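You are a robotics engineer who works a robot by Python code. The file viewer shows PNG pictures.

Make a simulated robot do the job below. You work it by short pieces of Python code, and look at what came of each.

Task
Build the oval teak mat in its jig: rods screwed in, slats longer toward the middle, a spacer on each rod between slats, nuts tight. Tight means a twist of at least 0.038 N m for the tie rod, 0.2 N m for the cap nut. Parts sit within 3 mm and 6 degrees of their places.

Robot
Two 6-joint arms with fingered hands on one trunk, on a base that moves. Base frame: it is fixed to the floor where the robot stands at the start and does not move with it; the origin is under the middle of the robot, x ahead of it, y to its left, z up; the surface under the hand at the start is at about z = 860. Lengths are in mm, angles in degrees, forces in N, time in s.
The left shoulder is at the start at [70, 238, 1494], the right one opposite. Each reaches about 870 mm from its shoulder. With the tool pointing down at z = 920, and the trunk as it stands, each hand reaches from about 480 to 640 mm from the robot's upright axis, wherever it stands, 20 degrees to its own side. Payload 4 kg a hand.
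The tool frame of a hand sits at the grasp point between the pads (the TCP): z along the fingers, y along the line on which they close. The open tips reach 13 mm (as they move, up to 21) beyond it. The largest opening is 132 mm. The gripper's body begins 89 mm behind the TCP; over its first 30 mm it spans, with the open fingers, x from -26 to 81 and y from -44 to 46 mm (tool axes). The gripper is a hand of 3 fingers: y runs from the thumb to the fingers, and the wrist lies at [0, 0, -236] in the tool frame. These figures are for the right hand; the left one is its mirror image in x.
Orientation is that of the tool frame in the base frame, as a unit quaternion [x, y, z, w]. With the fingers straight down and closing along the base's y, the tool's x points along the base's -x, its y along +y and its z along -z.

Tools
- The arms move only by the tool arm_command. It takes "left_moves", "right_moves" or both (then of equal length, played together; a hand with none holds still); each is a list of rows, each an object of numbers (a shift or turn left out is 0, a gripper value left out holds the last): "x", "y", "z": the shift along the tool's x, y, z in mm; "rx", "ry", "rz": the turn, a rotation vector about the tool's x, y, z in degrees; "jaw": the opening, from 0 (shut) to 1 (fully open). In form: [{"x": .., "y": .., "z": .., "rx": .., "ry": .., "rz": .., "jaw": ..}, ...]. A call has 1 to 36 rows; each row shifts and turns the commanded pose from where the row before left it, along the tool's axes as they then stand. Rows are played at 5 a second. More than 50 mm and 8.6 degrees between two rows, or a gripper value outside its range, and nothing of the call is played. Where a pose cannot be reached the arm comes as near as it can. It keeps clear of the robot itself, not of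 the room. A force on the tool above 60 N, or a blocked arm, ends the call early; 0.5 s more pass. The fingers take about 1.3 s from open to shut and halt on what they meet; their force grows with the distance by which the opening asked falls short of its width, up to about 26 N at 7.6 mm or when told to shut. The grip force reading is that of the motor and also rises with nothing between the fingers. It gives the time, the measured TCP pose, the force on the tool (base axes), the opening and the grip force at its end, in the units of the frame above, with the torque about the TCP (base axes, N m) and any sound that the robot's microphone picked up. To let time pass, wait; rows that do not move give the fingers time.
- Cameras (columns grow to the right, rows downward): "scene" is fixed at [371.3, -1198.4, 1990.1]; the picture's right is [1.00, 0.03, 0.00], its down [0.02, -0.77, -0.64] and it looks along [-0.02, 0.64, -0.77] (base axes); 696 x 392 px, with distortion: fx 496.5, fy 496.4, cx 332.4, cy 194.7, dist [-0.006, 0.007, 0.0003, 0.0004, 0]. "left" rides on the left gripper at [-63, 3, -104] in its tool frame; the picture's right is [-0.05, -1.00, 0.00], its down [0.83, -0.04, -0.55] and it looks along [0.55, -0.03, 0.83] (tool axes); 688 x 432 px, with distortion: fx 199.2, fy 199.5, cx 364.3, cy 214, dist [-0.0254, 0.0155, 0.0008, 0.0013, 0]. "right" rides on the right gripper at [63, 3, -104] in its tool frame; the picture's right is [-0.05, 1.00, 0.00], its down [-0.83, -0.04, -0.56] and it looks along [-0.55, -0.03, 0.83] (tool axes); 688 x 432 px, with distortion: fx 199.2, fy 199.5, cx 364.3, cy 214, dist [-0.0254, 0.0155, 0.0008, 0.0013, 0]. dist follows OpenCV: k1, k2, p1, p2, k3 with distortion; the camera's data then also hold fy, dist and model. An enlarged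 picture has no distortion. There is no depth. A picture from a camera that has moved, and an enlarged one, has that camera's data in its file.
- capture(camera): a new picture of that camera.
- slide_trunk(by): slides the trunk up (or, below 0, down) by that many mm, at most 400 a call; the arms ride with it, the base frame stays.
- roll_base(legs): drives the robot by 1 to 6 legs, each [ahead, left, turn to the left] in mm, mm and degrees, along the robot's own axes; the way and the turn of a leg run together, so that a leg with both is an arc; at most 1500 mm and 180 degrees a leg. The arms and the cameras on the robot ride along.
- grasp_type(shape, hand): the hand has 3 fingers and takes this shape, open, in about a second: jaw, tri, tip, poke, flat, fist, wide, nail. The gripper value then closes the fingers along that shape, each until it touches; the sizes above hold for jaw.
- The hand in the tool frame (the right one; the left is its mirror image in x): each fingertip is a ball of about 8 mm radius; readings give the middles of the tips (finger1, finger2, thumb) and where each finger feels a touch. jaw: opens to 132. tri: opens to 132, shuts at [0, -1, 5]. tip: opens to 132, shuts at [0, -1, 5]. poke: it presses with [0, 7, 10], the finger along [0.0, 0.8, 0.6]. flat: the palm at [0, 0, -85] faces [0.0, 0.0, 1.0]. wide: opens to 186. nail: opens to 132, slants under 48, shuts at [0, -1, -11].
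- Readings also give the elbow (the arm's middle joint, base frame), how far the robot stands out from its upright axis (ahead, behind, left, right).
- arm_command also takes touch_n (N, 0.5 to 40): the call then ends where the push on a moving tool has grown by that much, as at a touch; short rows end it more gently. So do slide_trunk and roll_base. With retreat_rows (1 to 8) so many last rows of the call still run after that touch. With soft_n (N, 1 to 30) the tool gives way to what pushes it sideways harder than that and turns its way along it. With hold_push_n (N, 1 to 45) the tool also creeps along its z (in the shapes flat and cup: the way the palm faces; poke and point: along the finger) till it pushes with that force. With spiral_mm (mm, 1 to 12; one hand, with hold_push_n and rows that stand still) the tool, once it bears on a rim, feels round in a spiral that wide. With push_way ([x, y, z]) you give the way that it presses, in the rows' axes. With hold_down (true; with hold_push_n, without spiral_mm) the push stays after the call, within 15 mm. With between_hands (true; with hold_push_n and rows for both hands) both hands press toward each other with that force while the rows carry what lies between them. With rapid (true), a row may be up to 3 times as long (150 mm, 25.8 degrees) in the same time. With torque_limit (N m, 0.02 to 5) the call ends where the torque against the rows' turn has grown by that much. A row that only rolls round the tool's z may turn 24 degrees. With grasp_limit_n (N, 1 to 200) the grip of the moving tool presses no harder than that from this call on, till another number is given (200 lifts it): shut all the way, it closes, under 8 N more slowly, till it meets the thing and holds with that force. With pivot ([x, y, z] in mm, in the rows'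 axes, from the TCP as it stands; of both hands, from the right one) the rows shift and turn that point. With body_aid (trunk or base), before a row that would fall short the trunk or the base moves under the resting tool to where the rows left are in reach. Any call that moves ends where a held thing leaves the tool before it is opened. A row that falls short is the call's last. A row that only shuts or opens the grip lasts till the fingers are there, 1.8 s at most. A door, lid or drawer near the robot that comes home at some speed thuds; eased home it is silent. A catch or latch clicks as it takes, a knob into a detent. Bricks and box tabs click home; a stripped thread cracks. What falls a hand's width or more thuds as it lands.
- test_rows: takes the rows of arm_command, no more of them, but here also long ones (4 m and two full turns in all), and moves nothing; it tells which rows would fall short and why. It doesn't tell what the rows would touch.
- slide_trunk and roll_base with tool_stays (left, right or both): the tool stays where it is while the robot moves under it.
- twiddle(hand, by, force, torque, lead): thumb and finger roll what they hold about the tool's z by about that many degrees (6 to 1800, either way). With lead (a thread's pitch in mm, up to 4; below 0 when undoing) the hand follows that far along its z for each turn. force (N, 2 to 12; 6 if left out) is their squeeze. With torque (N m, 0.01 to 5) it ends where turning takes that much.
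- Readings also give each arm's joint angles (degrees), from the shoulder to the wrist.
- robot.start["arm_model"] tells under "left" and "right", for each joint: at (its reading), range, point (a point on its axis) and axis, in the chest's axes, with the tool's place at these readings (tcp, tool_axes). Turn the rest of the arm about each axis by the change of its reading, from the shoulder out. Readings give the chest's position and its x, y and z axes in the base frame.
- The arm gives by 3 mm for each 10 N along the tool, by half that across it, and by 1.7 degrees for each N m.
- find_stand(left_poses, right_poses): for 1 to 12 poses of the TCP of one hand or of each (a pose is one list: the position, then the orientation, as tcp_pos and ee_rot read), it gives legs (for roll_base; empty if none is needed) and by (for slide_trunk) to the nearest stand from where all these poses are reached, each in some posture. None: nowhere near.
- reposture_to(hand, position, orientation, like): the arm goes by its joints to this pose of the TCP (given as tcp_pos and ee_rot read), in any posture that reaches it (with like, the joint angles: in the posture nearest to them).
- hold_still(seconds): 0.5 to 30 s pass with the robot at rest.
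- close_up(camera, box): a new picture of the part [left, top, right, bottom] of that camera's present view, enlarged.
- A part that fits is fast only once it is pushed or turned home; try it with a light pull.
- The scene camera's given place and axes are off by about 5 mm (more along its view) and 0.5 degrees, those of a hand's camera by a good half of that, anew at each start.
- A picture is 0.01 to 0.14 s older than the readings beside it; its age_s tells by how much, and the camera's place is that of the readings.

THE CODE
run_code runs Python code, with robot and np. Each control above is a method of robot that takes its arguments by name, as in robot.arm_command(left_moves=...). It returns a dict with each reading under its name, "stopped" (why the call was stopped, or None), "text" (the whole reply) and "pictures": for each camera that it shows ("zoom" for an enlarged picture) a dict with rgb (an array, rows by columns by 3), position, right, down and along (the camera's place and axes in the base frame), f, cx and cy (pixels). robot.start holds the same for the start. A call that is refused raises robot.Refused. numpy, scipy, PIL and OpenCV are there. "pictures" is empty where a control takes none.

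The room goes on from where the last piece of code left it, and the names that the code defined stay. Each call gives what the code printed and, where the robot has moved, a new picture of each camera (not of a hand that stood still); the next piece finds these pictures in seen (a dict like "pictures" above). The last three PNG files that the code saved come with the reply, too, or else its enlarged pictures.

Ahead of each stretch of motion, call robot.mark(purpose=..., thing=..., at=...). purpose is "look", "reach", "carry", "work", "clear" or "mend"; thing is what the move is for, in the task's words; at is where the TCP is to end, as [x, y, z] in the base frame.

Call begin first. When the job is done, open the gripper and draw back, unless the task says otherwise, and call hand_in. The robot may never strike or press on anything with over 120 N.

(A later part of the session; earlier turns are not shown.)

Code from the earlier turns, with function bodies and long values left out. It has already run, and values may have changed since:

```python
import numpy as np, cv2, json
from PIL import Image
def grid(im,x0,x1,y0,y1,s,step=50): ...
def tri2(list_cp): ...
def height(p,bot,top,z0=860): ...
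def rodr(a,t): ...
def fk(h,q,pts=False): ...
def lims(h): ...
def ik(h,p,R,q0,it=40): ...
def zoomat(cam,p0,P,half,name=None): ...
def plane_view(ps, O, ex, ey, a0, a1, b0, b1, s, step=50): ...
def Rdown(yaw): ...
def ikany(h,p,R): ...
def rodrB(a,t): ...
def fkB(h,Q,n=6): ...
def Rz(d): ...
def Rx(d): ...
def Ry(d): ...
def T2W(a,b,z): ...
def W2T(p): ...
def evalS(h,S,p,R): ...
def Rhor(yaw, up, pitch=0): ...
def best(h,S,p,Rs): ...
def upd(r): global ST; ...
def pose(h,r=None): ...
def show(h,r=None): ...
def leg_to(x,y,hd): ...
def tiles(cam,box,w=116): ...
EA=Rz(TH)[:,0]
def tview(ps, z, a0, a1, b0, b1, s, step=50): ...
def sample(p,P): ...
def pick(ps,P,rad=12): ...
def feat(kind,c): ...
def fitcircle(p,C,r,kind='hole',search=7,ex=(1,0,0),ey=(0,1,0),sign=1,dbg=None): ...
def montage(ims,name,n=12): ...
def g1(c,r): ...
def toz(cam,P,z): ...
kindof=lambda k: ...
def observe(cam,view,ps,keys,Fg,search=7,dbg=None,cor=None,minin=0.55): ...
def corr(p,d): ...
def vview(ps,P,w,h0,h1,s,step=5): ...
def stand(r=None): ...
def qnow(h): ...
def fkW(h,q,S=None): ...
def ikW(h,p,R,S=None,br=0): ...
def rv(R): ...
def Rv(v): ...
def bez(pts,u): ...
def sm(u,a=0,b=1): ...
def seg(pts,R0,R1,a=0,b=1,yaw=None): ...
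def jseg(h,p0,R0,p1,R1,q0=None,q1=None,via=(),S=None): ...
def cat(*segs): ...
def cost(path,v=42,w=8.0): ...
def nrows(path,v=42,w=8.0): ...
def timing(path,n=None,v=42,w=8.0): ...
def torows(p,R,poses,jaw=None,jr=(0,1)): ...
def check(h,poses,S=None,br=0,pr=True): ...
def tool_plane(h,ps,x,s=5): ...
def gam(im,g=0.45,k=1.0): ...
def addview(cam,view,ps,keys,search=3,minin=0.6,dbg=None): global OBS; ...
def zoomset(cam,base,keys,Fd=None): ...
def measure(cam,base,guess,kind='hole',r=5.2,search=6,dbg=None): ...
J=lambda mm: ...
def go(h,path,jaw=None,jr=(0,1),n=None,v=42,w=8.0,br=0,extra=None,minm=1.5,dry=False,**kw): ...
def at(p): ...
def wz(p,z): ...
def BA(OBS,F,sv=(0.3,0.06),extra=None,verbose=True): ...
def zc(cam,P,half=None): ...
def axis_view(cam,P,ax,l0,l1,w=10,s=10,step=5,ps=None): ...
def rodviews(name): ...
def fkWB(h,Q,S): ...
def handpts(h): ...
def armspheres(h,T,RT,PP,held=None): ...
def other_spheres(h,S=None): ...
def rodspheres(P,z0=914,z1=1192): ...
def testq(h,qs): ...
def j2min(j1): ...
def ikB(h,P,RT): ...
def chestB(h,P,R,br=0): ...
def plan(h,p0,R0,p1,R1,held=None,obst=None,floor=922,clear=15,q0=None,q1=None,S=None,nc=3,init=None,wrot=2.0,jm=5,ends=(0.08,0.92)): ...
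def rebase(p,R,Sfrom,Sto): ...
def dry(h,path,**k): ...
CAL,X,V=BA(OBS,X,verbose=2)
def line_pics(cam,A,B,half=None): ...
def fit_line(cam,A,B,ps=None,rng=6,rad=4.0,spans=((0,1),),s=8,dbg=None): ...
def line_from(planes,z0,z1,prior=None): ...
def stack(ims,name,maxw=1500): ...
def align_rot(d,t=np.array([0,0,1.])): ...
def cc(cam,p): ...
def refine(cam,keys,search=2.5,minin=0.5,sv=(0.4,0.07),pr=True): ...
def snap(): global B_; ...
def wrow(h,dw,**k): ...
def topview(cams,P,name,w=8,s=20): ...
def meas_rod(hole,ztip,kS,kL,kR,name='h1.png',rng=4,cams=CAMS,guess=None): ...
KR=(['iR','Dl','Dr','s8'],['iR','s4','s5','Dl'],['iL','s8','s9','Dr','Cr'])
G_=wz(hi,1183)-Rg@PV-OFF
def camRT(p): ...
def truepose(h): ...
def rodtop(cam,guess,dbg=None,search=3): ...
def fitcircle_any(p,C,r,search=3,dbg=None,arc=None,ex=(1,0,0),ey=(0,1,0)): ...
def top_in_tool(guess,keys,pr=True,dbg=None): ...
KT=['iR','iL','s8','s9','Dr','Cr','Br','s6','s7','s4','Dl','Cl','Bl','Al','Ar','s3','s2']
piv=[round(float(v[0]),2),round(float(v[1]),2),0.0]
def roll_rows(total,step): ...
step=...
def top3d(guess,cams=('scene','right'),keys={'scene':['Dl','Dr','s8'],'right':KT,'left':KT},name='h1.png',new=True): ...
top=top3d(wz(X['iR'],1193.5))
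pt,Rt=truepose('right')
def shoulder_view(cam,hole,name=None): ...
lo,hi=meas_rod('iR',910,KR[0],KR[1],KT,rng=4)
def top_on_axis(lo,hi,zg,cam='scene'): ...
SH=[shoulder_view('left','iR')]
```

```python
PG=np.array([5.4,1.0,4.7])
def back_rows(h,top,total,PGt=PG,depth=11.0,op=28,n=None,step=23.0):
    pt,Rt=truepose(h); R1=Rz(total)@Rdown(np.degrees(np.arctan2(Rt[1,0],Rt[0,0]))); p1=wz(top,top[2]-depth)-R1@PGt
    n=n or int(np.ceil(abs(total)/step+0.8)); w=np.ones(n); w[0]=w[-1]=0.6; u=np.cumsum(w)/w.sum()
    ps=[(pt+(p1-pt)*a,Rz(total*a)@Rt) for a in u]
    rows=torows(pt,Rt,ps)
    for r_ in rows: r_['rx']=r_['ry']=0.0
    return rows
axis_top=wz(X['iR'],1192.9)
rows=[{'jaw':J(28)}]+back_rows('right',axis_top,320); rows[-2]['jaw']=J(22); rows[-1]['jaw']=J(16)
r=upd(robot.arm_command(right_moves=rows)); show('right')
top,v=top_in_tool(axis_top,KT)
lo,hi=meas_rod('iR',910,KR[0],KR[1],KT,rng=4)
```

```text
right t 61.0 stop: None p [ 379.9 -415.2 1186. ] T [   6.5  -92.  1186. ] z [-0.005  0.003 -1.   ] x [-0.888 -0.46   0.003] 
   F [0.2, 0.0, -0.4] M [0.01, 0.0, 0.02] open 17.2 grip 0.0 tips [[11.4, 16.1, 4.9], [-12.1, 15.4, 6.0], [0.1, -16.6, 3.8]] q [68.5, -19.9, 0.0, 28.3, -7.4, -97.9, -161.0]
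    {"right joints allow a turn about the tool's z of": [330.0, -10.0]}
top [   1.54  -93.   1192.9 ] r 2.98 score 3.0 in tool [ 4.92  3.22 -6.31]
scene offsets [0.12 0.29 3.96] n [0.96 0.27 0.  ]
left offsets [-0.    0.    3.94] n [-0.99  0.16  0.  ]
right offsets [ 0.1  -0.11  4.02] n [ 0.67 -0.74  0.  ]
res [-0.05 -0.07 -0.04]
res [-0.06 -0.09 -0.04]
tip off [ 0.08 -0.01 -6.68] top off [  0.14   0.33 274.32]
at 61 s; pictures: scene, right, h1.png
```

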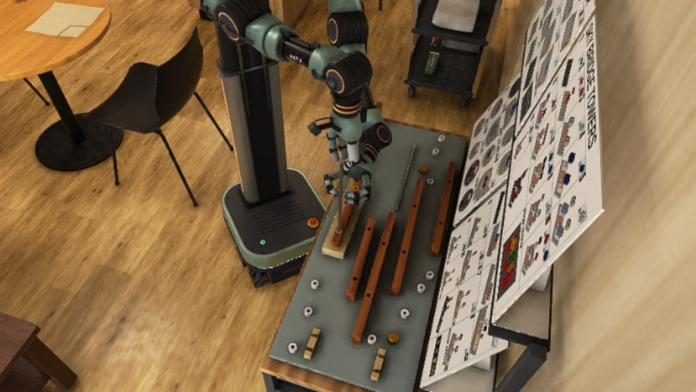

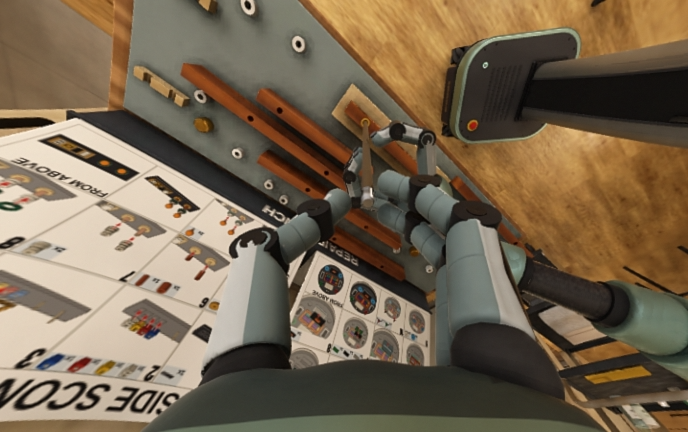

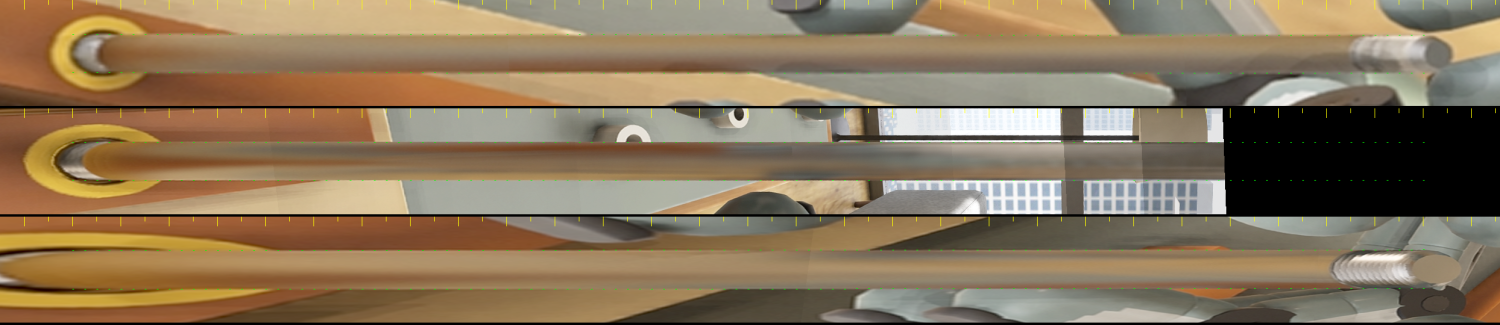

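```python
def pinch(h,v,lim,gain=0.75):
    d=(v[:2]-PG[:2])*gain; rows=[]
    if np.linalg.norm(d)>0.7: rows.append({'x':round(float(d[0]),2),'y':round(float(d[1]),2)})
    r=upd(robot.arm_command(**{h+'_moves':rows+[{'jaw':0.0},{}]},grasp_limit_n=lim)); show(h)
def stroke(h,v,total=320,tq=0.06,step=14,push=1.5):
    r=upd(robot.arm_command(**{h+'_moves':roll_rows(total,step)},pivot=[round(float(v[0]),2),round(float(v[1]),2),0.0],hold_push_n=push,torque_limit=tq)); show(h)
pinch('right',v,9)
top,v=top_in_tool(axis_top,KT); pt,Rt=truepose('right'); va=Rt.T@(axis_top-pt); print('axis in tool',va.round(2))
stroke('right',(v+va)/2)
top,v=top_in_tool(axis_top-[0,0,1.1],KT); refine('left',['iR','s4','s5','Dl'],pr=False)
SH.append(shoulder_view('left','iR')); stack([np.hstack(SH[-2:])],'h2.png')
```

```text
right t 62.7 stop: None p [ 380.2 -412.7 1184.5] T [   6.1  -89.5 1184.5] z [-0.004  0.001 -1.   ] x [-0.89  -0.455  0.003] 
   F [0.3, -0.1, -0.4] M [0.02, 0.0, 0.0] open 0.0 grip 9.2 tips [[11.2, 9.4, 5.3], [-12.0, 2.3, 3.6], [0.6, -7.6, 4.1]] q [67.7, -20.0, 0.0, 29.3, -7.7, -98.3, -160.8]
    {'left_mean force': [-0.18, 0.17, 0.14], 'right_mean force': [-0.21, -0.03, 0.4], 'right_touch': [[8.4, 5.3, 6.0], None, [3.5, -2.5, 4.1]], "right joints allow a turn about the tool's z of": [330.0, -10.0]}
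top [   1.7   -92.77 1192.9 ] r 3.0 score 4.1 in tool [ 5.35  0.52 -7.51]
axis in tool [ 5.75  0.37 -7.51]
right t 67.9 stop: None p [ 376.5 -410.  1183.5] T [   1.8  -87.9 1183.5] z [ 0.  0. -1.] x [-0.391 -0.92  -0.   ] 
   F [0.0, -0.2, -0.1] M [0.01, 0.01, 0.05] open 0.0 grip 8.7 tips [[11.2, 9.4, 5.3], [-12.0, 2.3, 3.6], [0.6, -7.6, 4.1]] q [64.9, -20.3, 0.0, 34.3, -8.7, -100.3, 158.5]
    {'right_touch': [[8.7, 3.6, 5.5], None, [1.5, -1.1, 5.2]], "right joints allow a turn about the tool's z of": [10.0, -330.0]}
top [   0.53  -92.84 1191.8 ] r 3.0 score 4.1 in tool [ 4.67  0.75 -8.52]
at 68 s; pictures: scene, right, h2.png
```

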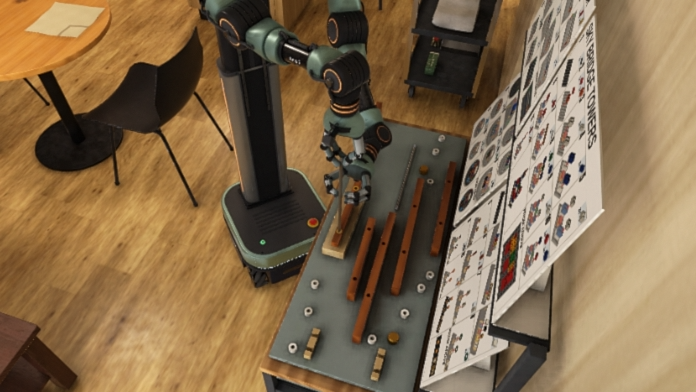

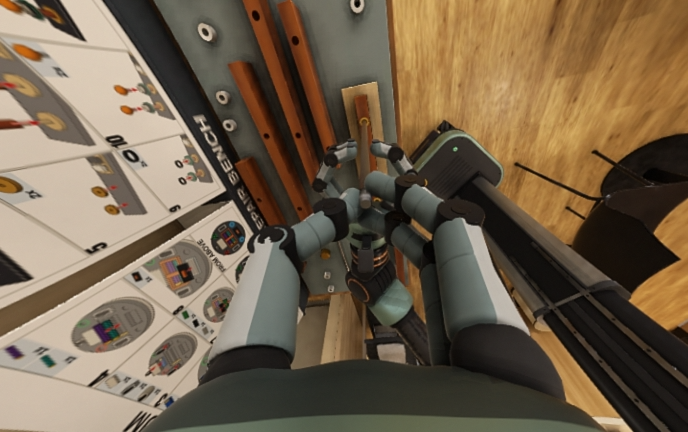

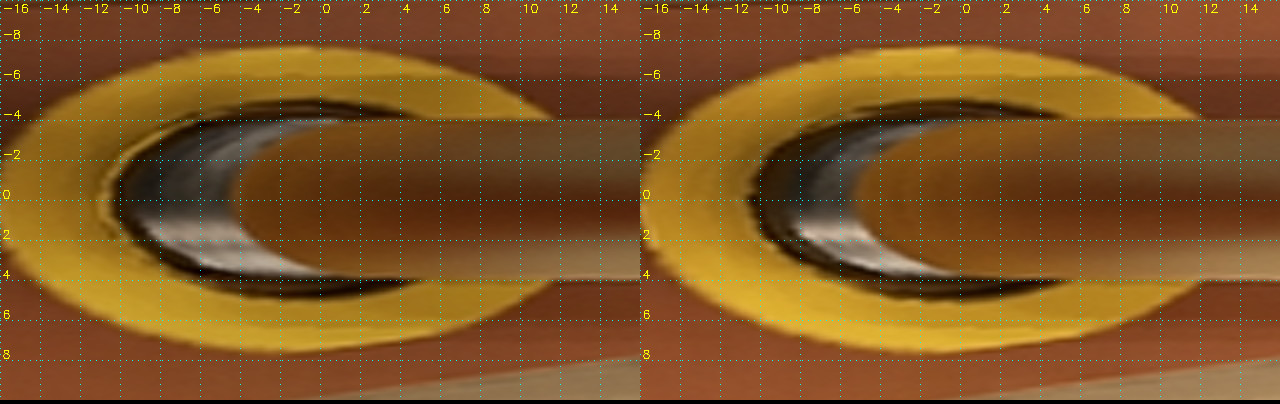

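```python
def rodz(hole,zg):
    refine('scene',['Dl','Dr','s8'],pr=False); z=top_on_axis(wz(X[hole],910),wz(X[hole],1190),zg)[2]; print('rod top z %.2f'%z); return z
def rewind(hole,z,total=320):
    rows=[{'jaw':J(28)}]+back_rows('right',wz(X[hole],z),total); rows[-2]['jaw']=J(22); rows[-1]['jaw']=J(16)
    r=upd(robot.arm_command(right_moves=rows)); show('right')
    top,v=top_in_tool(wz(X[hole],z),KT); z=rodz(hole,z); return v,z
def turn(hole,v,z,lim=9,total=320,tq=0.06,step=14):
    pinch('right',v,lim); a=wz(X[hole],z)
    top,v=top_in_tool(a,KT); pt,Rt=truepose('right'); va=Rt.T@(a-pt)
    stroke('right',(v+va)/2,total,tq,step); top_in_tool(a-[0,0,1],KT)
v,z=rewind('iR',1191.8)
turn('iR',v,z)
refine('left',['iR','s4','s5','Dl'],pr=False); SH.append(shoulder_view('left','iR')); stack([np.hstack(SH[-2:])],'h2.png')
```

```text
right t 72.6 stop: None p [ 380.8 -413.5 1184.3] T [   6.9  -90.1 1184.3] z [-0.002 -0.    -1.   ] x [-0.886 -0.464  0.002] 
   F [-0.2, -0.2, -0.3] M [-0.03, 0.02, -0.01] open 18.3 grip 0.0 tips [[12.5, 15.4, 4.6], [-12.1, 16.4, 5.4], [-0.5, -15.8, 3.9]] q [67.6, -20.1, 0.0, 29.7, -7.8, -98.3, -161.4]
    {"right joints allow a turn about the tool's z of": [330.0, -10.0]}
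top [   1.59  -93.2  1191.8 ] r 2.98 score 2.8 in tool [ 6.55  1.84 -6.91]
rod top z 1192.21
right t 75.1 stop: None p [ 380.3 -413.1 1184.7] T [   6.3  -89.8 1184.7] z [-0.002  0.001 -1.   ] x [-0.889 -0.459  0.001] 
   F [-0.5, -1.3, 1.3] M [-0.01, -0.02, -0.03] open 0.1 grip 9.2 tips [[12.1, 9.3, 5.2], [-12.6, 2.1, 2.9], [0.1, -7.0, 3.0]] q [67.2, -20.1, 0.0, 30.6, -7.9, -98.8, -161.2]
    {'left_mean force': [0.0, 0.02, -0.03], 'right_mean force': [-0.41, -0.74, 0.16], 'right_touch': [[7.4, 4.9, 6.4], None, [3.0, -1.5, 3.3]], "right joints allow a turn about the tool's z of": [330.0, -10.0]}
top [   1.41  -91.74 1192.21] r 3.0 score 4.2 in tool [ 4.96  1.9  -7.4 ]
right t 80.4 stop: None p [ 376.9 -409.3 1183.8] T [   2.   -87.1 1183.8] z [-0.007  0.003 -1.   ] x [-0.388 -0.922  0.   ] 
   F [0.1, -2.1, 0.2] M [0.01, -0.02, 0.01] open 0.1 grip 4.8 tips [[12.0, 8.7, 4.7], [-12.0, 3.2, 4.5], [0.1, -7.4, 3.5]] q [65.3, -20.3, 0.0, 33.6, -8.5, -100.3, 158.7]
    {'right_touch': [[8.4, 4.0, 5.8], None, [3.9, -1.6, 4.4]], "right joints allow a turn about the tool's z of": [10.0, -330.0]}
top [   0.84  -92.17 1191.21] r 2.98 score 4.1 in tool [ 3.91  1.12 -6.73]
at 80 s; pictures: scene, h2.png
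```

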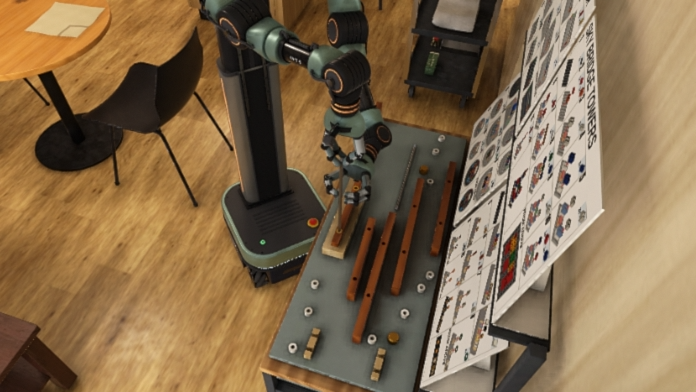

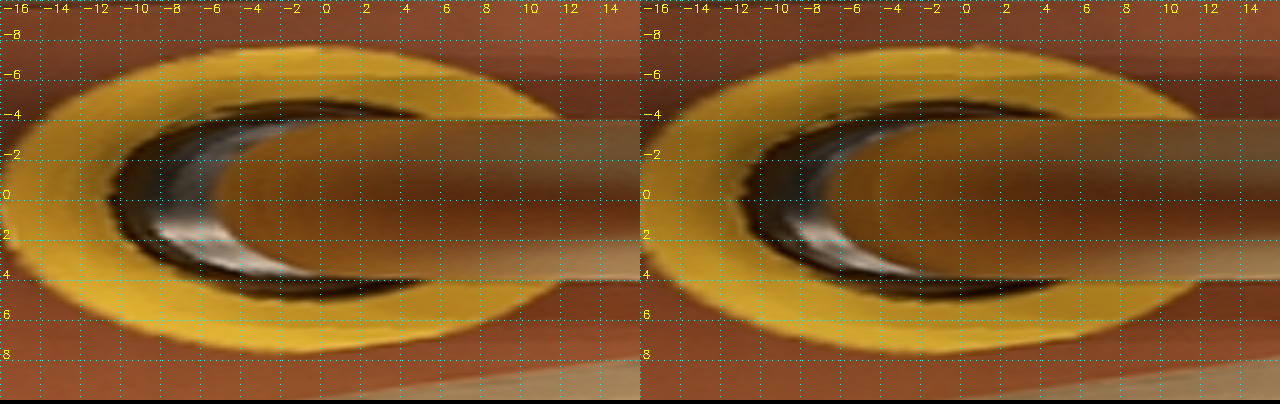

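```python
PG=np.array([5.8,0.6,4.7])
v,z=rewind('iR',1191.0)
turn('iR',v,z,lim=14)
refine('left',['iR','s4','s5','Dl'],pr=False); SH.append(shoulder_view('left','iR')); stack([np.hstack(SH[-2:])],'h2.png')
```

```text
right t 85.1 stop: None p [ 379.6 -411.7 1183.1] T [   5.2  -88.7 1183.1] z [-0.003  0.003 -1.   ] x [-0.888 -0.461  0.001] 
   F [0.2, -0.2, -0.9] M [-0.02, 0.03, -0.01] open 18.5 grip 7.8 tips [[12.1, 14.9, 3.4], [-11.7, 16.4, 5.6], [0.1, -15.9, 3.0]] q [67.7, -20.1, 0.0, 29.1, -7.7, -98.0, -161.2]
    {"right joints allow a turn about the tool's z of": [330.0, -10.0]}
top [   1.64  -92.47 1191.  ] r 2.97 score 2.8 in tool [ 5.55  0.04 -8.01]
rod top z 1191.99
right t 86.4 stop: None p [ 379.5 -412.2 1183.2] T [   5.3  -89.2 1183.2] z [-0.003  0.003 -1.   ] x [-0.89  -0.457  0.001] 
   F [-0.3, -1.3, 0.1] M [0.0, -0.02, -0.01] open 0.0 grip 14.4 tips [[12.0, 8.0, 6.3], [-12.0, 0.8, 1.8], [-0.7, -6.8, 2.3]] q [67.7, -20.1, 0.0, 29.1, -7.7, -98.0, -160.9]
    {'left_mean force': [-0.26, -0.06, 0.08], 'right_mean force': [0.0, 0.13, 0.01], 'right_touch': [[8.5, 4.4, 6.0], None, [2.5, -2.1, 4.2]], "right joints allow a turn about the tool's z of": [330.0, -10.0]}
top [   1.95  -92.56 1191.99] r 2.95 score 4.1 in tool [ 4.47 -1.22 -8.38]
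right t 91.7 stop: None p [ 377.7 -408.8 1180.7] T [   2.6  -86.4 1180.7] z [-0.004  0.002 -1.   ] x [-0.384 -0.923 -0.001] 
   F [-0.3, -0.1, 1.8] M [-0.02, 0.04, 0.01] open 0.0 grip 9.8 tips [[11.6, 7.9, 4.6], [-12.0, 0.8, 1.8], [-0.7, -6.8, 2.3]] q [65.8, -20.2, 0.0, 32.4, -8.5, -99.5, 158.5]
    {'right_touch': [[7.9, 3.8, 5.2], None, [1.7, -2.2, 3.7]], "right joints allow a turn about the tool's z of": [10.0, -330.0]}
top [   0.7   -93.31 1190.99] r 2.93 score 3.8 in tool [ 6.88  1.81 -9.41]
at 92 s; pictures: scene, h2.png
```

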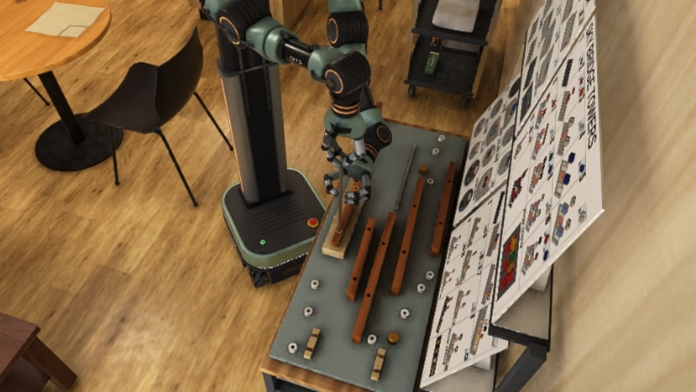

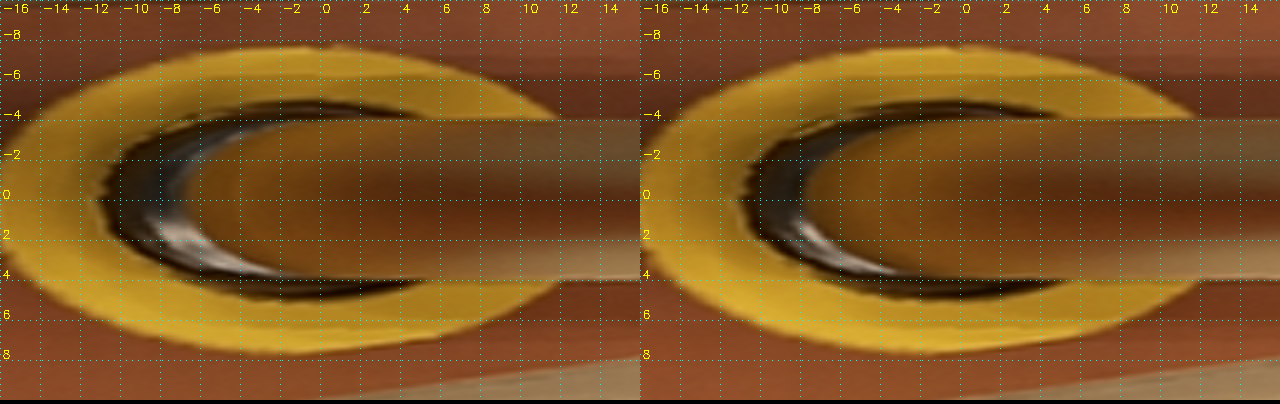

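```python
def rewind(hole,z,total=320):
    rows=[{'jaw':J(28)}]+back_rows('right',wz(X[hole],z),total); rows[-2]['jaw']=J(22); rows[-1]['jaw']=J(16)
    r=upd(robot.arm_command(right_moves=rows)); show('right')
    top,v=top_in_tool(wz(X[hole],z),KT); z=top_on_axis(wz(X[hole],910),wz(X[hole],1190),z,'right')[2]; print('z by right cam %.2f'%z)
    pt,Rt=truepose('right'); v=Rt.T@(wz(X[hole],z)-pt); print('axis in tool',v.round(2)); return v,z
v,z=rewind('iR',1189.6)
turn('iR',v,1189.6,lim=14,step=10)
refine('left',['iR','s4','s5','Dl'],pr=False); SH.append(shoulder_view('left','iR')); stack([np.hstack(SH[-2:])],'h2.png')
```

```text
right t 96.6 stop: None p [ 380.7 -416.2 1183.7] T [   7.5  -92.7 1183.7] z [-0.002 -0.    -1.   ] x [-0.888 -0.461  0.002] 
   F [0.0, -0.7, 0.1] M [-0.01, -0.03, 0.0] open 17.1 grip 0.1 tips [[12.1, 15.8, 5.1], [-12.4, 15.3, 5.2], [0.2, -16.8, 2.8]] q [68.3, -19.8, 0.0, 28.0, -7.3, -97.2, -161.3]
    {"right joints allow a turn about the tool's z of": [330.0, -10.0]}
top [   1.88  -92.42 1189.6 ] r 2.98 score 2.9 in tool [ 4.11  3.55 -5.86]
z by right cam 1190.90
axis in tool [ 4.88  3.28 -7.16]
right t 98.3 stop: None p [ 379.1 -413.3 1182.4] T [   5.2  -90.4 1182.4] z [-0.     0.002 -1.   ] x [-0.888 -0.46  -0.   ] 
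   F [0.3, -0.8, 0.1] M [0.02, -0.02, 0.01] open 0.0 grip 14.2 tips [[11.8, 7.4, 5.4], [-12.3, 0.6, 2.2], [0.3, -7.4, 3.0]] q [67.0, -20.0, 0.0, 30.4, -7.9, -98.4, -161.4]
    {'left_mean force': [-0.42, 0.01, -0.03], 'right_mean force': [-0.28, -0.61, 0.51], 'right_touch': [[7.7, 4.9, 5.7], None, [1.7, -0.8, 3.2]], "right joints allow a turn about the tool's z of": [330.0, -10.0]}
top [   1.33  -91.97 1189.6 ] r 2.99 score 4.5 in tool [ 4.48  2.42 -8.08]
right t 105.5 stop: None p [ 376.5 -411.  1179.9] T [   2.1  -88.9 1179.9] z [-0.003 -0.007 -1.   ] x [-0.392 -0.92   0.007] 
   F [-0.2, -3.5, 1.2] M [-0.01, 0.01, 0.01] open 0.0 grip 13.8 tips [[11.9, -0.4, 1.0], [-12.1, 2.6, 3.9], [0.1, -2.7, 2.3]] q [65.0, -20.3, 0.0, 33.5, -8.9, -99.4, 158.8]
    {'left_touch': [None, None, [0.5, -9.3, -8.4]], "right joints allow a turn about the tool's z of": [10.0, -330.0]}
top [  -0.34  -92.47 1188.6 ] r 2.99 score 1.6 in tool [ 2.75  3.34 -8.73]
at 105 s; pictures: scene, left, h2.png
```

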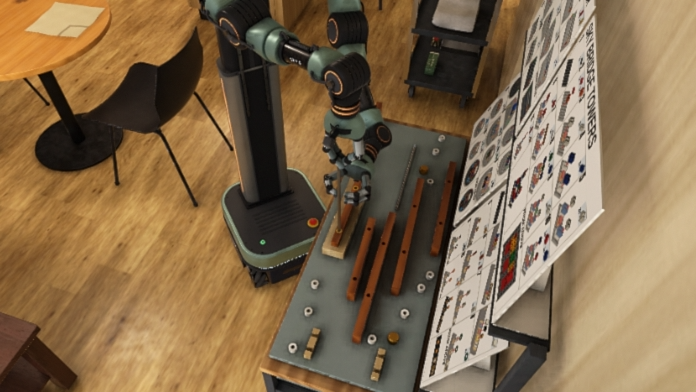

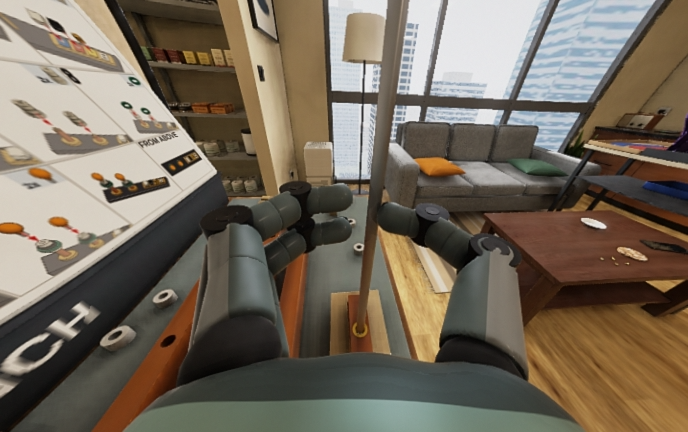

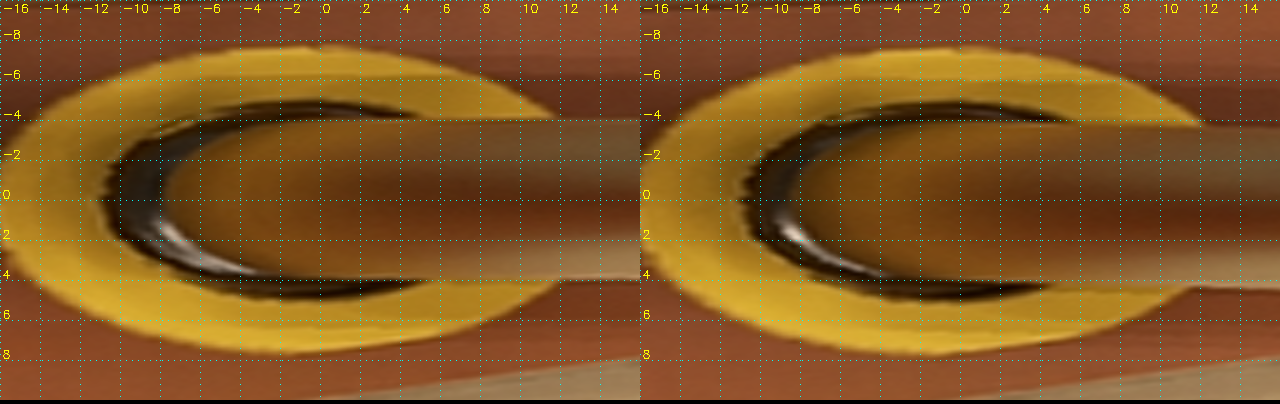

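```python
snap()
Image.fromarray(np.hstack([zc('right',wz(X['iR'],1185),100)['rgb'][:390],zc('scene',wz(X['iR'],1185))['rgb'][:390,100:600]])).save('h2.png')
lo,hi=meas_rod('iR',908,KR[0],KR[1],KT,rng=6,cams=['scene','left'],guess=(wz(X['iR'],908),wz(X['iR']-8*EA,1189)))
pt,Rt=truepose('right'); print(Rt.T@(hi-pt))
```

```text
scene offsets [0.15 1.3  3.92] n [0.95 0.31 0.03]
left offsets [-0.17 -1.3   4.01] n [-0.97  0.22 -0.03]
tip off [ 0.17 -0.04 -8.68] top off [ -6.65   0.07 272.32]
[ 5.13987876  6.64201003 -9.06335625]
at 105 s; pictures: h2.png, h1.png
```

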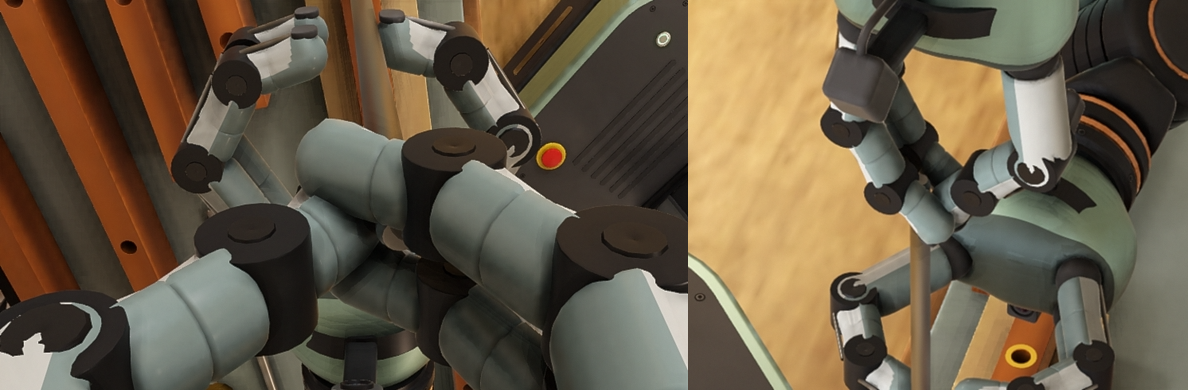

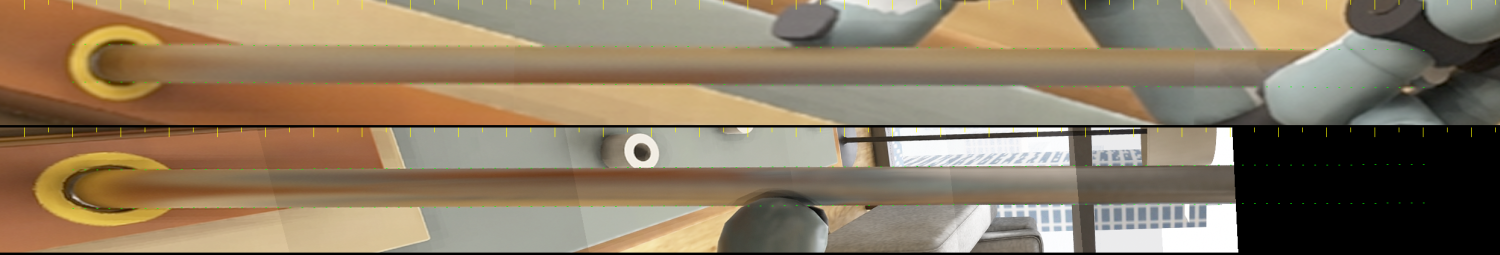

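```python
robot.mark(purpose='mend',thing='tie rod',at=at(G_))
PG=np.array([6.0,0.3,4.7])
rows=[{'jaw':J(8)},{'jaw':J(28)}]+back_rows('right',wz(X['iR'],1189),150); rows[-2]['jaw']=J(22); rows[-1]['jaw']=J(16)
r=upd(robot.arm_command(right_moves=rows)); show('right')
lo,hi=meas_rod('iR',908,KR[0],KR[1],KT,rng=4)
for c in('scene','right'): print(c,W2T(top_on_axis(lo,hi,1189.5,c)))
pt,Rt=truepose('right'); print(Rt.T@(hi-pt))
topview(['scene','right'],wz(hi,1189.5),'h2.png')
```

```text
right t 109.0 stop: None p [ 371.4 -415.8 1180.1] T [  -1.5  -94.9 1180.1] z [-0.006 -0.002 -1.   ] x [ 0.795  0.607 -0.006] 
   F [-0.2, -0.8, 0.3] M [-0.01, 0.01, 0.01] open 18.4 grip 2.0 tips [[11.8, 16.0, 5.0], [-11.5, 15.6, 5.2], [0.8, -17.1, 4.2]] q [65.4, -19.5, 0.0, 33.2, -8.4, -99.7, 7.7]
    {"right joints allow a turn about the tool's z of": [160.0, -180.0]}
scene offsets [0.01 0.22 3.9 ] n [0.96 0.27 0.  ]
left offsets [ 0.03 -0.46  3.97] n [-0.99  0.16  0.  ]
right offsets [0.56 0.56 4.  ] n [-0.76  0.64  0.  ]
res [ 0.1   0.15 -0.08]
res [ 0.23  0.37 -0.19]
tip off [-0.08  0.65 -8.68] top off [  0.23   0.84 272.32]
scene [   1.74045495  -92.30805064 1189.44776909]
right [   1.74165802  -92.30730772 1190.54861914]
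[ 3.9476788   0.44270136 -9.20283986]
at 109 s; pictures: scene, right, left, h1.png, h2.png
```

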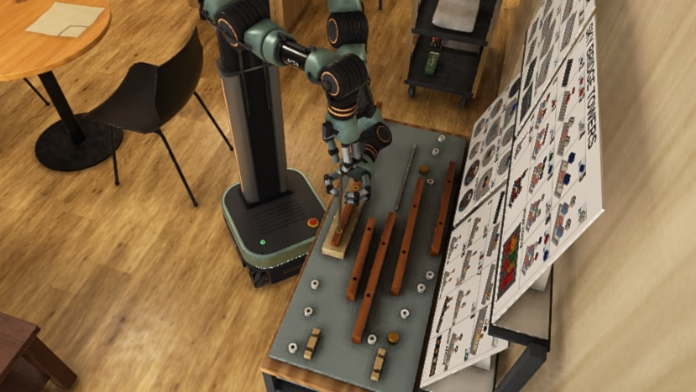

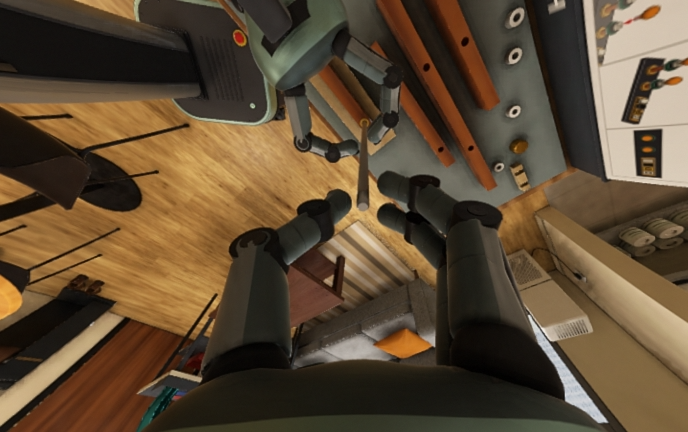

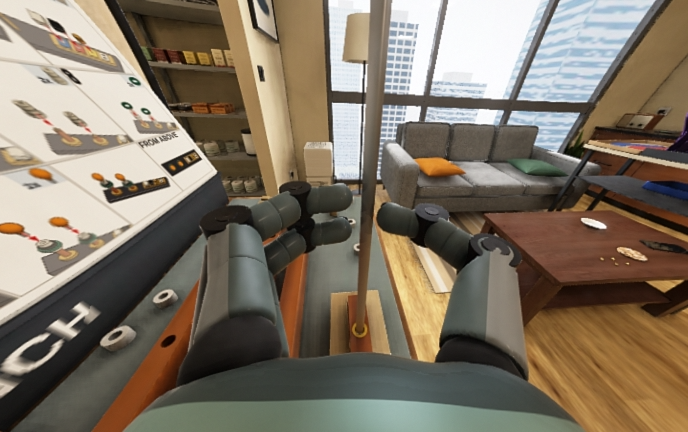

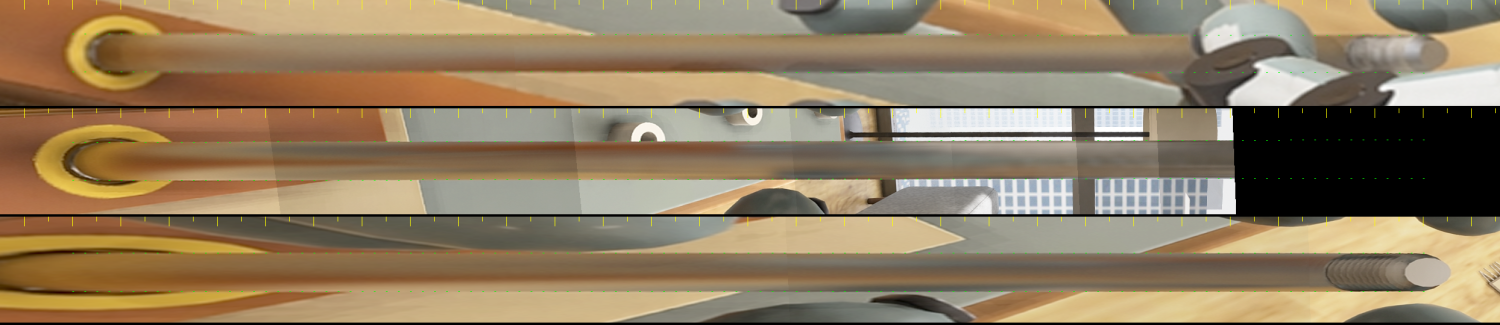

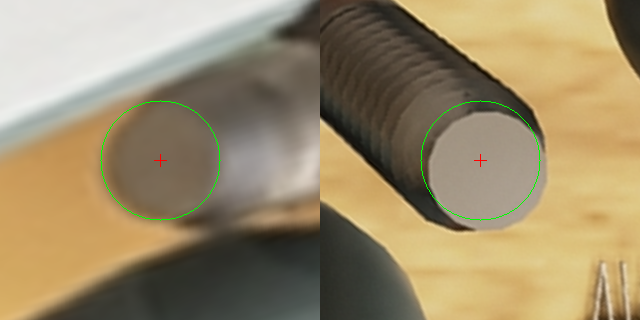

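```python
def wrench(h,n=8,piv=None):
    Fs=[];Ms=[]
    for i in range(n):
        r=upd(robot.hold_still(seconds=0.5)); Fs.append(r[h+'_mean force']); Ms.append(r[h+'_moment'])
    F_=np.mean(Fs,0); M_=np.mean(Ms,0); p,R=pose(h)
    Mz=M_[2]-(np.cross(R@np.r_[piv[:2],0]/1000,F_)[2] if piv is not None else 0)
    print('F',F_.round(2),'M',M_.round(3),'Mz about axis %.3f +- %.3f'%(Mz,np.std(np.array(Ms)[:,2],ddof=1)/np.sqrt(n))); return Mz
robot.mark(purpose='work',thing='tie rod',at=at(G_))
pinch('right',np.array([3.6,0.4]),10,gain=0.85)
a=wz(X['iR'],1190); top,v=top_in_tool(a,KT); pt,Rt=truepose('right'); va=Rt.T@(a-pt); print(va.round(2))
m0=wrench('right',6,v)
refine('left',['iR','s4','s5','Dl'],pr=False); ref0=zc('left',X['iR']+[0,0,4])
Image.fromarray(zc('right',top)['rgb']).save('h1.png')
```

```text
right t 110.3 stop: None p [ 372.1 -416.2 1181. ] T [  -0.7  -95.1 1181. ] z [-0.004 -0.001 -1.   ] x [ 0.798  0.603 -0.004] 
   F [-0.2, 1.1, 0.5] M [0.01, 0.01, -0.04] open 0.0 grip 9.8 tips [[11.8, 8.0, 4.8], [-12.8, 2.3, 4.0], [-0.1, -8.0, 3.6]] q [65.4, -19.4, 0.0, 33.3, -8.3, -99.8, 7.8]
    {'left_mean force': [0.15, -0.38, -0.29], 'right_mean force': [0.22, 0.31, 0.26], 'right_touch': [[8.9, 4.6, 5.7], None, [2.5, -2.0, 3.5]], "right joints allow a turn about the tool's z of": [160.0, -180.0]}
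top [   3.68  -92.81 1190.  ] r 2.97 score 6.8 in tool [ 4.49  1.74 -9.02]
[ 2.9   0.21 -9.01]
F [0.25 0.69 0.16] M [ 0.01  -0.003 -0.018] Mz about axis -0.021 +- 0.007
at 113 s; pictures: scene, right, h1.png
```

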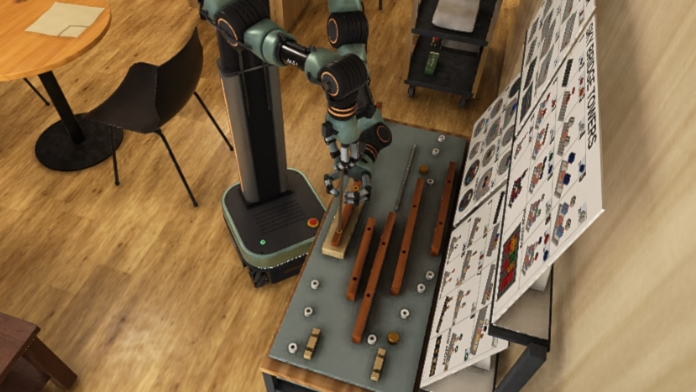

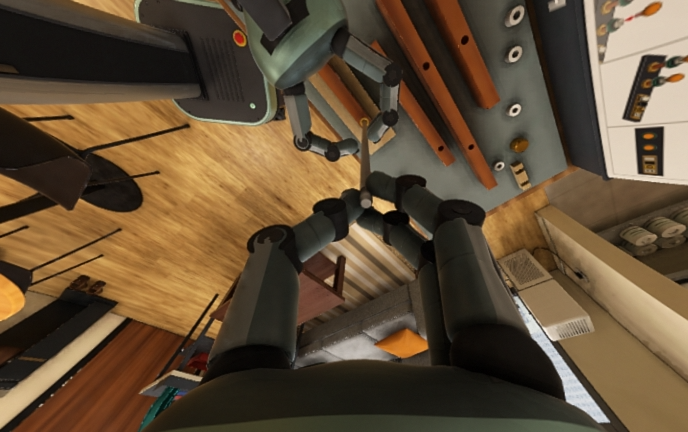

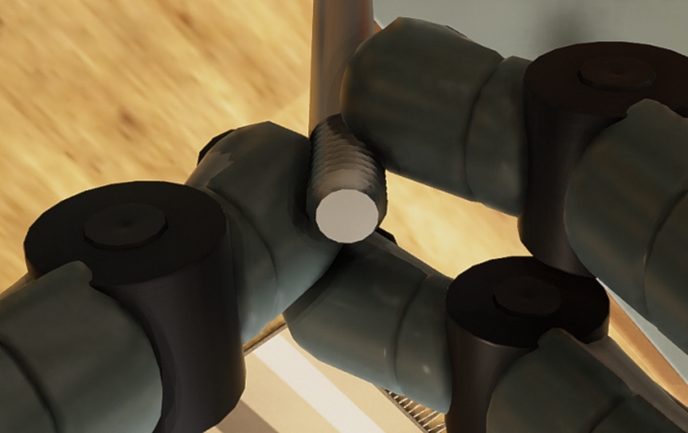

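```python
robot.mark(purpose='mend',thing='tie rod',at=at(G_))
r=upd(robot.arm_command(right_moves=[{'jaw':J(12)},{'x':-1.6,'z':-0.5},{'x':-1.4,'z':-0.5},{}])); show('right')
top,v=top_in_tool(a,KT)
```

```text
right t 115.1 stop: None p [ 368.6 -418.6 1181.3] T [  -3.4  -98.4 1181.3] z [-0.003 -0.003 -1.   ] x [ 0.798  0.603 -0.004] 
   F [-0.4, 0.2, 0.0] M [-0.01, 0.0, 0.0] open 11.5 grip 0.0 tips [[12.1, 13.6, 4.9], [-12.1, 14.0, 5.1], [-0.3, -15.2, 3.6]] q [65.2, -19.1, 0.0, 33.9, -8.3, -100.1, 7.5]
    {"right joints allow a turn about the tool's z of": [160.0, -180.0]}
top [   1.39  -91.87 1190.  ] r 2.92 score 5.1 in tool [ 7.55 -1.23 -7.95]
at 115 s; pictures: scene, right, 1092_zoom.png, 1093_zoom.png, 1094_zoom.png
```

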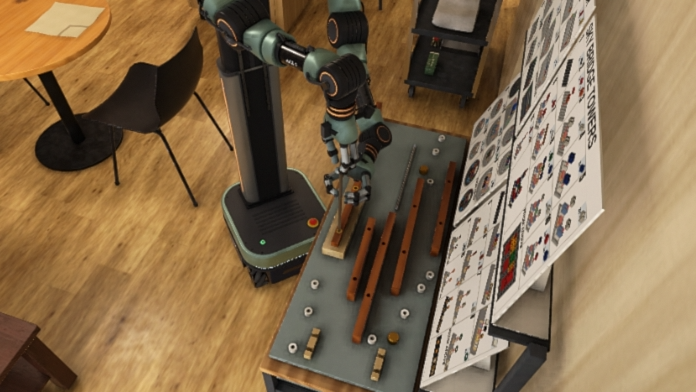

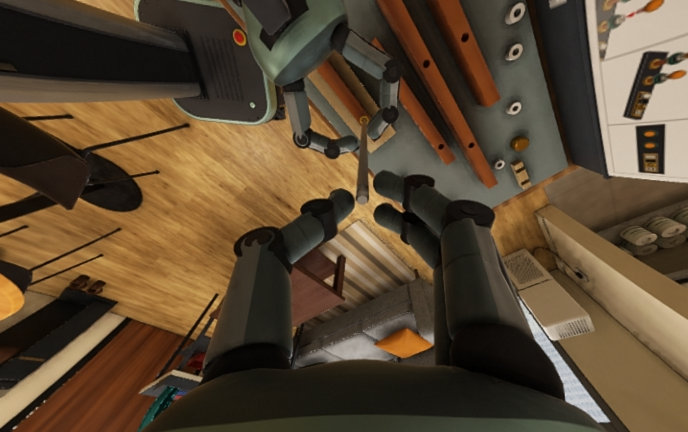

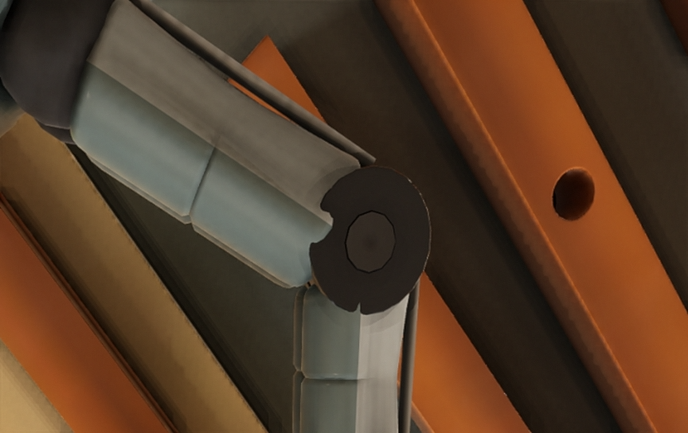

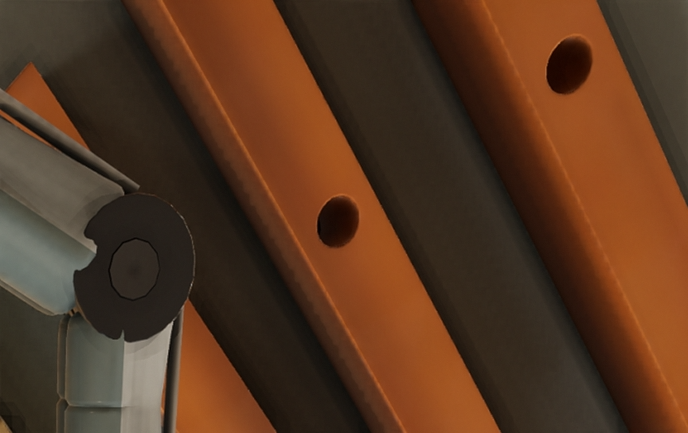

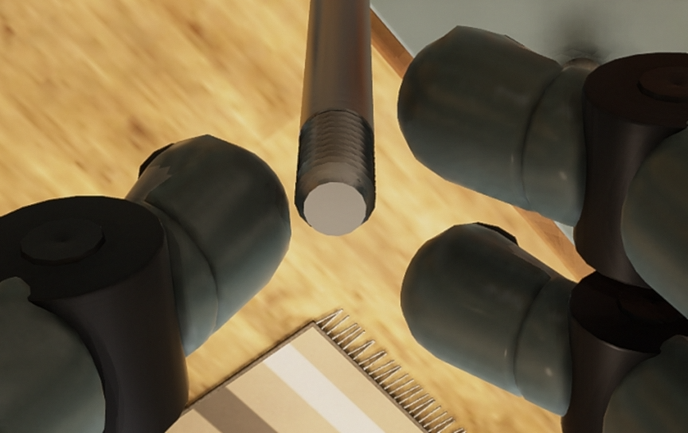

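```python
for i in range(2):
    r=upd(robot.hold_still(seconds=1.0)); print(r['right_tcp_pos'],r['right_joint angles'],r['chest position'])
    top,v=top_in_tool(a,KT)
Image.fromarray(zc('right',top)['rgb']).save('h1.png')
```

```text
[368.6, -418.6, 1181.3] [65.2, -19.1, 0.0, 33.9, -8.3, -100.1, 7.5] [89.4, 179.1, 1493.7]
top [   1.37  -91.85 1190.  ] r 2.92 score 5.0 in tool [ 7.54 -1.21 -7.95]
[368.6, -418.6, 1181.3] [65.2, -19.1, 0.0, 33.9, -8.3, -100.1, 7.5] [89.4, 179.1, 1493.7]
top [   1.36  -91.88 1190.  ] r 2.92 score 5.0 in tool [ 7.49 -1.21 -7.97]
at 117 s; pictures: scene, h1.png
```

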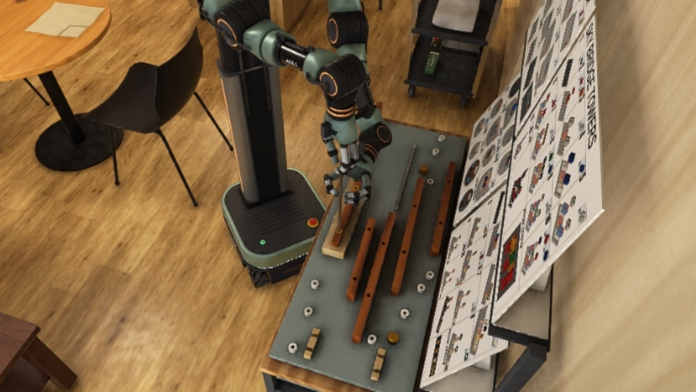

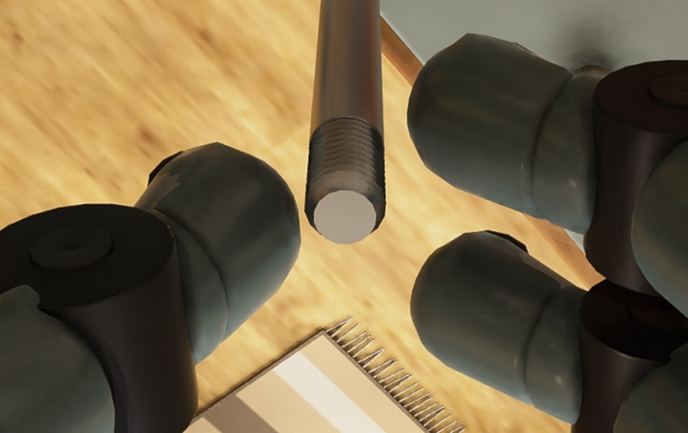

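```python
robot.mark(purpose='work',thing='tie rod',at=at(G_))
r=upd(robot.arm_command(right_moves=[{'jaw':0.0},{}],grasp_limit_n=20)); show('right')
top,v=top_in_tool(a,KT); m0=wrench('right',5,v)
ims=[zc('right',top)['rgb'][:,100:600]]
r=upd(robot.arm_command(right_moves=[{'rz':3}]*8,pivot=[round(float(v[0]-0.4),2),round(float(v[1]+0.3),2),0.0],torque_limit=0.05)); show('right')
m1=wrench('right',8,v); top,v=top_in_tool(a,KT)
ims.append(zc('right',top)['rgb'][:,100:600]); Image.fromarray(np.hstack(ims)).save('h1.png')
```

```text
right t 118.6 stop: None p [ 368.1 -418.8 1181.3] T [  -3.8  -98.7 1181.3] z [-0.003 -0.003 -1.   ] x [ 0.798  0.603 -0.004] 
   F [-0.5, -0.8, 0.2] M [0.0, 0.0, -0.03] open 0.0 grip 9.0 tips [[11.2, 7.9, 5.1], [-12.3, 2.0, 3.0], [0.3, -7.6, 2.6]] q [64.9, -19.1, 0.0, 34.3, -8.4, -100.3, 7.5]
    {'left_mean force': [0.16, 0.06, -0.01], 'right_mean force': [0.12, -0.16, 0.01], 'right_touch': [[10.6, 2.9, 6.1], None, [3.1, -3.3, 3.2]], "right joints allow a turn about the tool's z of": [160.0, -180.0]}
top [   1.61  -91.47 1190.  ] r 2.93 score 6.7 in tool [ 8.5  -1.17 -8.13]
F [-0.32 -0.77 -0.2 ] M [-0.004 -0.012  0.012] Mz about axis 0.015 +- 0.009
right t 123.1 stop: None p [ 365.9 -416.4 1182. ] T [  -6.6  -97.  1182. ] z [ 0.    -0.004 -1.   ] x [ 0.972  0.236 -0.   ] 
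   F [0.6, -0.3, 0.3] M [-0.03, 0.01, 0.01] open 0.0 grip 8.7 tips [[11.2, 7.9, 5.1], [-12.3, 2.0, 3.0], [-0.4, -6.0, 2.5]] q [62.7, -19.4, 0.0, 38.5, -9.1, -101.9, 30.5]
    {'right_touch': [[9.9, 3.0, 5.5], None, [2.9, -2.1, 3.2]], "right joints allow a turn about the tool's z of": [140.0, -200.0]}
F [-0.09 -0.35  0.08] M [-0.024 -0.014  0.011] Mz about axis 0.014 +- 0.006
top [   1.37  -92.31 1190.  ] r 2.96 score 6.1 in tool [ 9.28 -0.06 -8.2 ]
at 127 s; pictures: scene, right, h1.png
```

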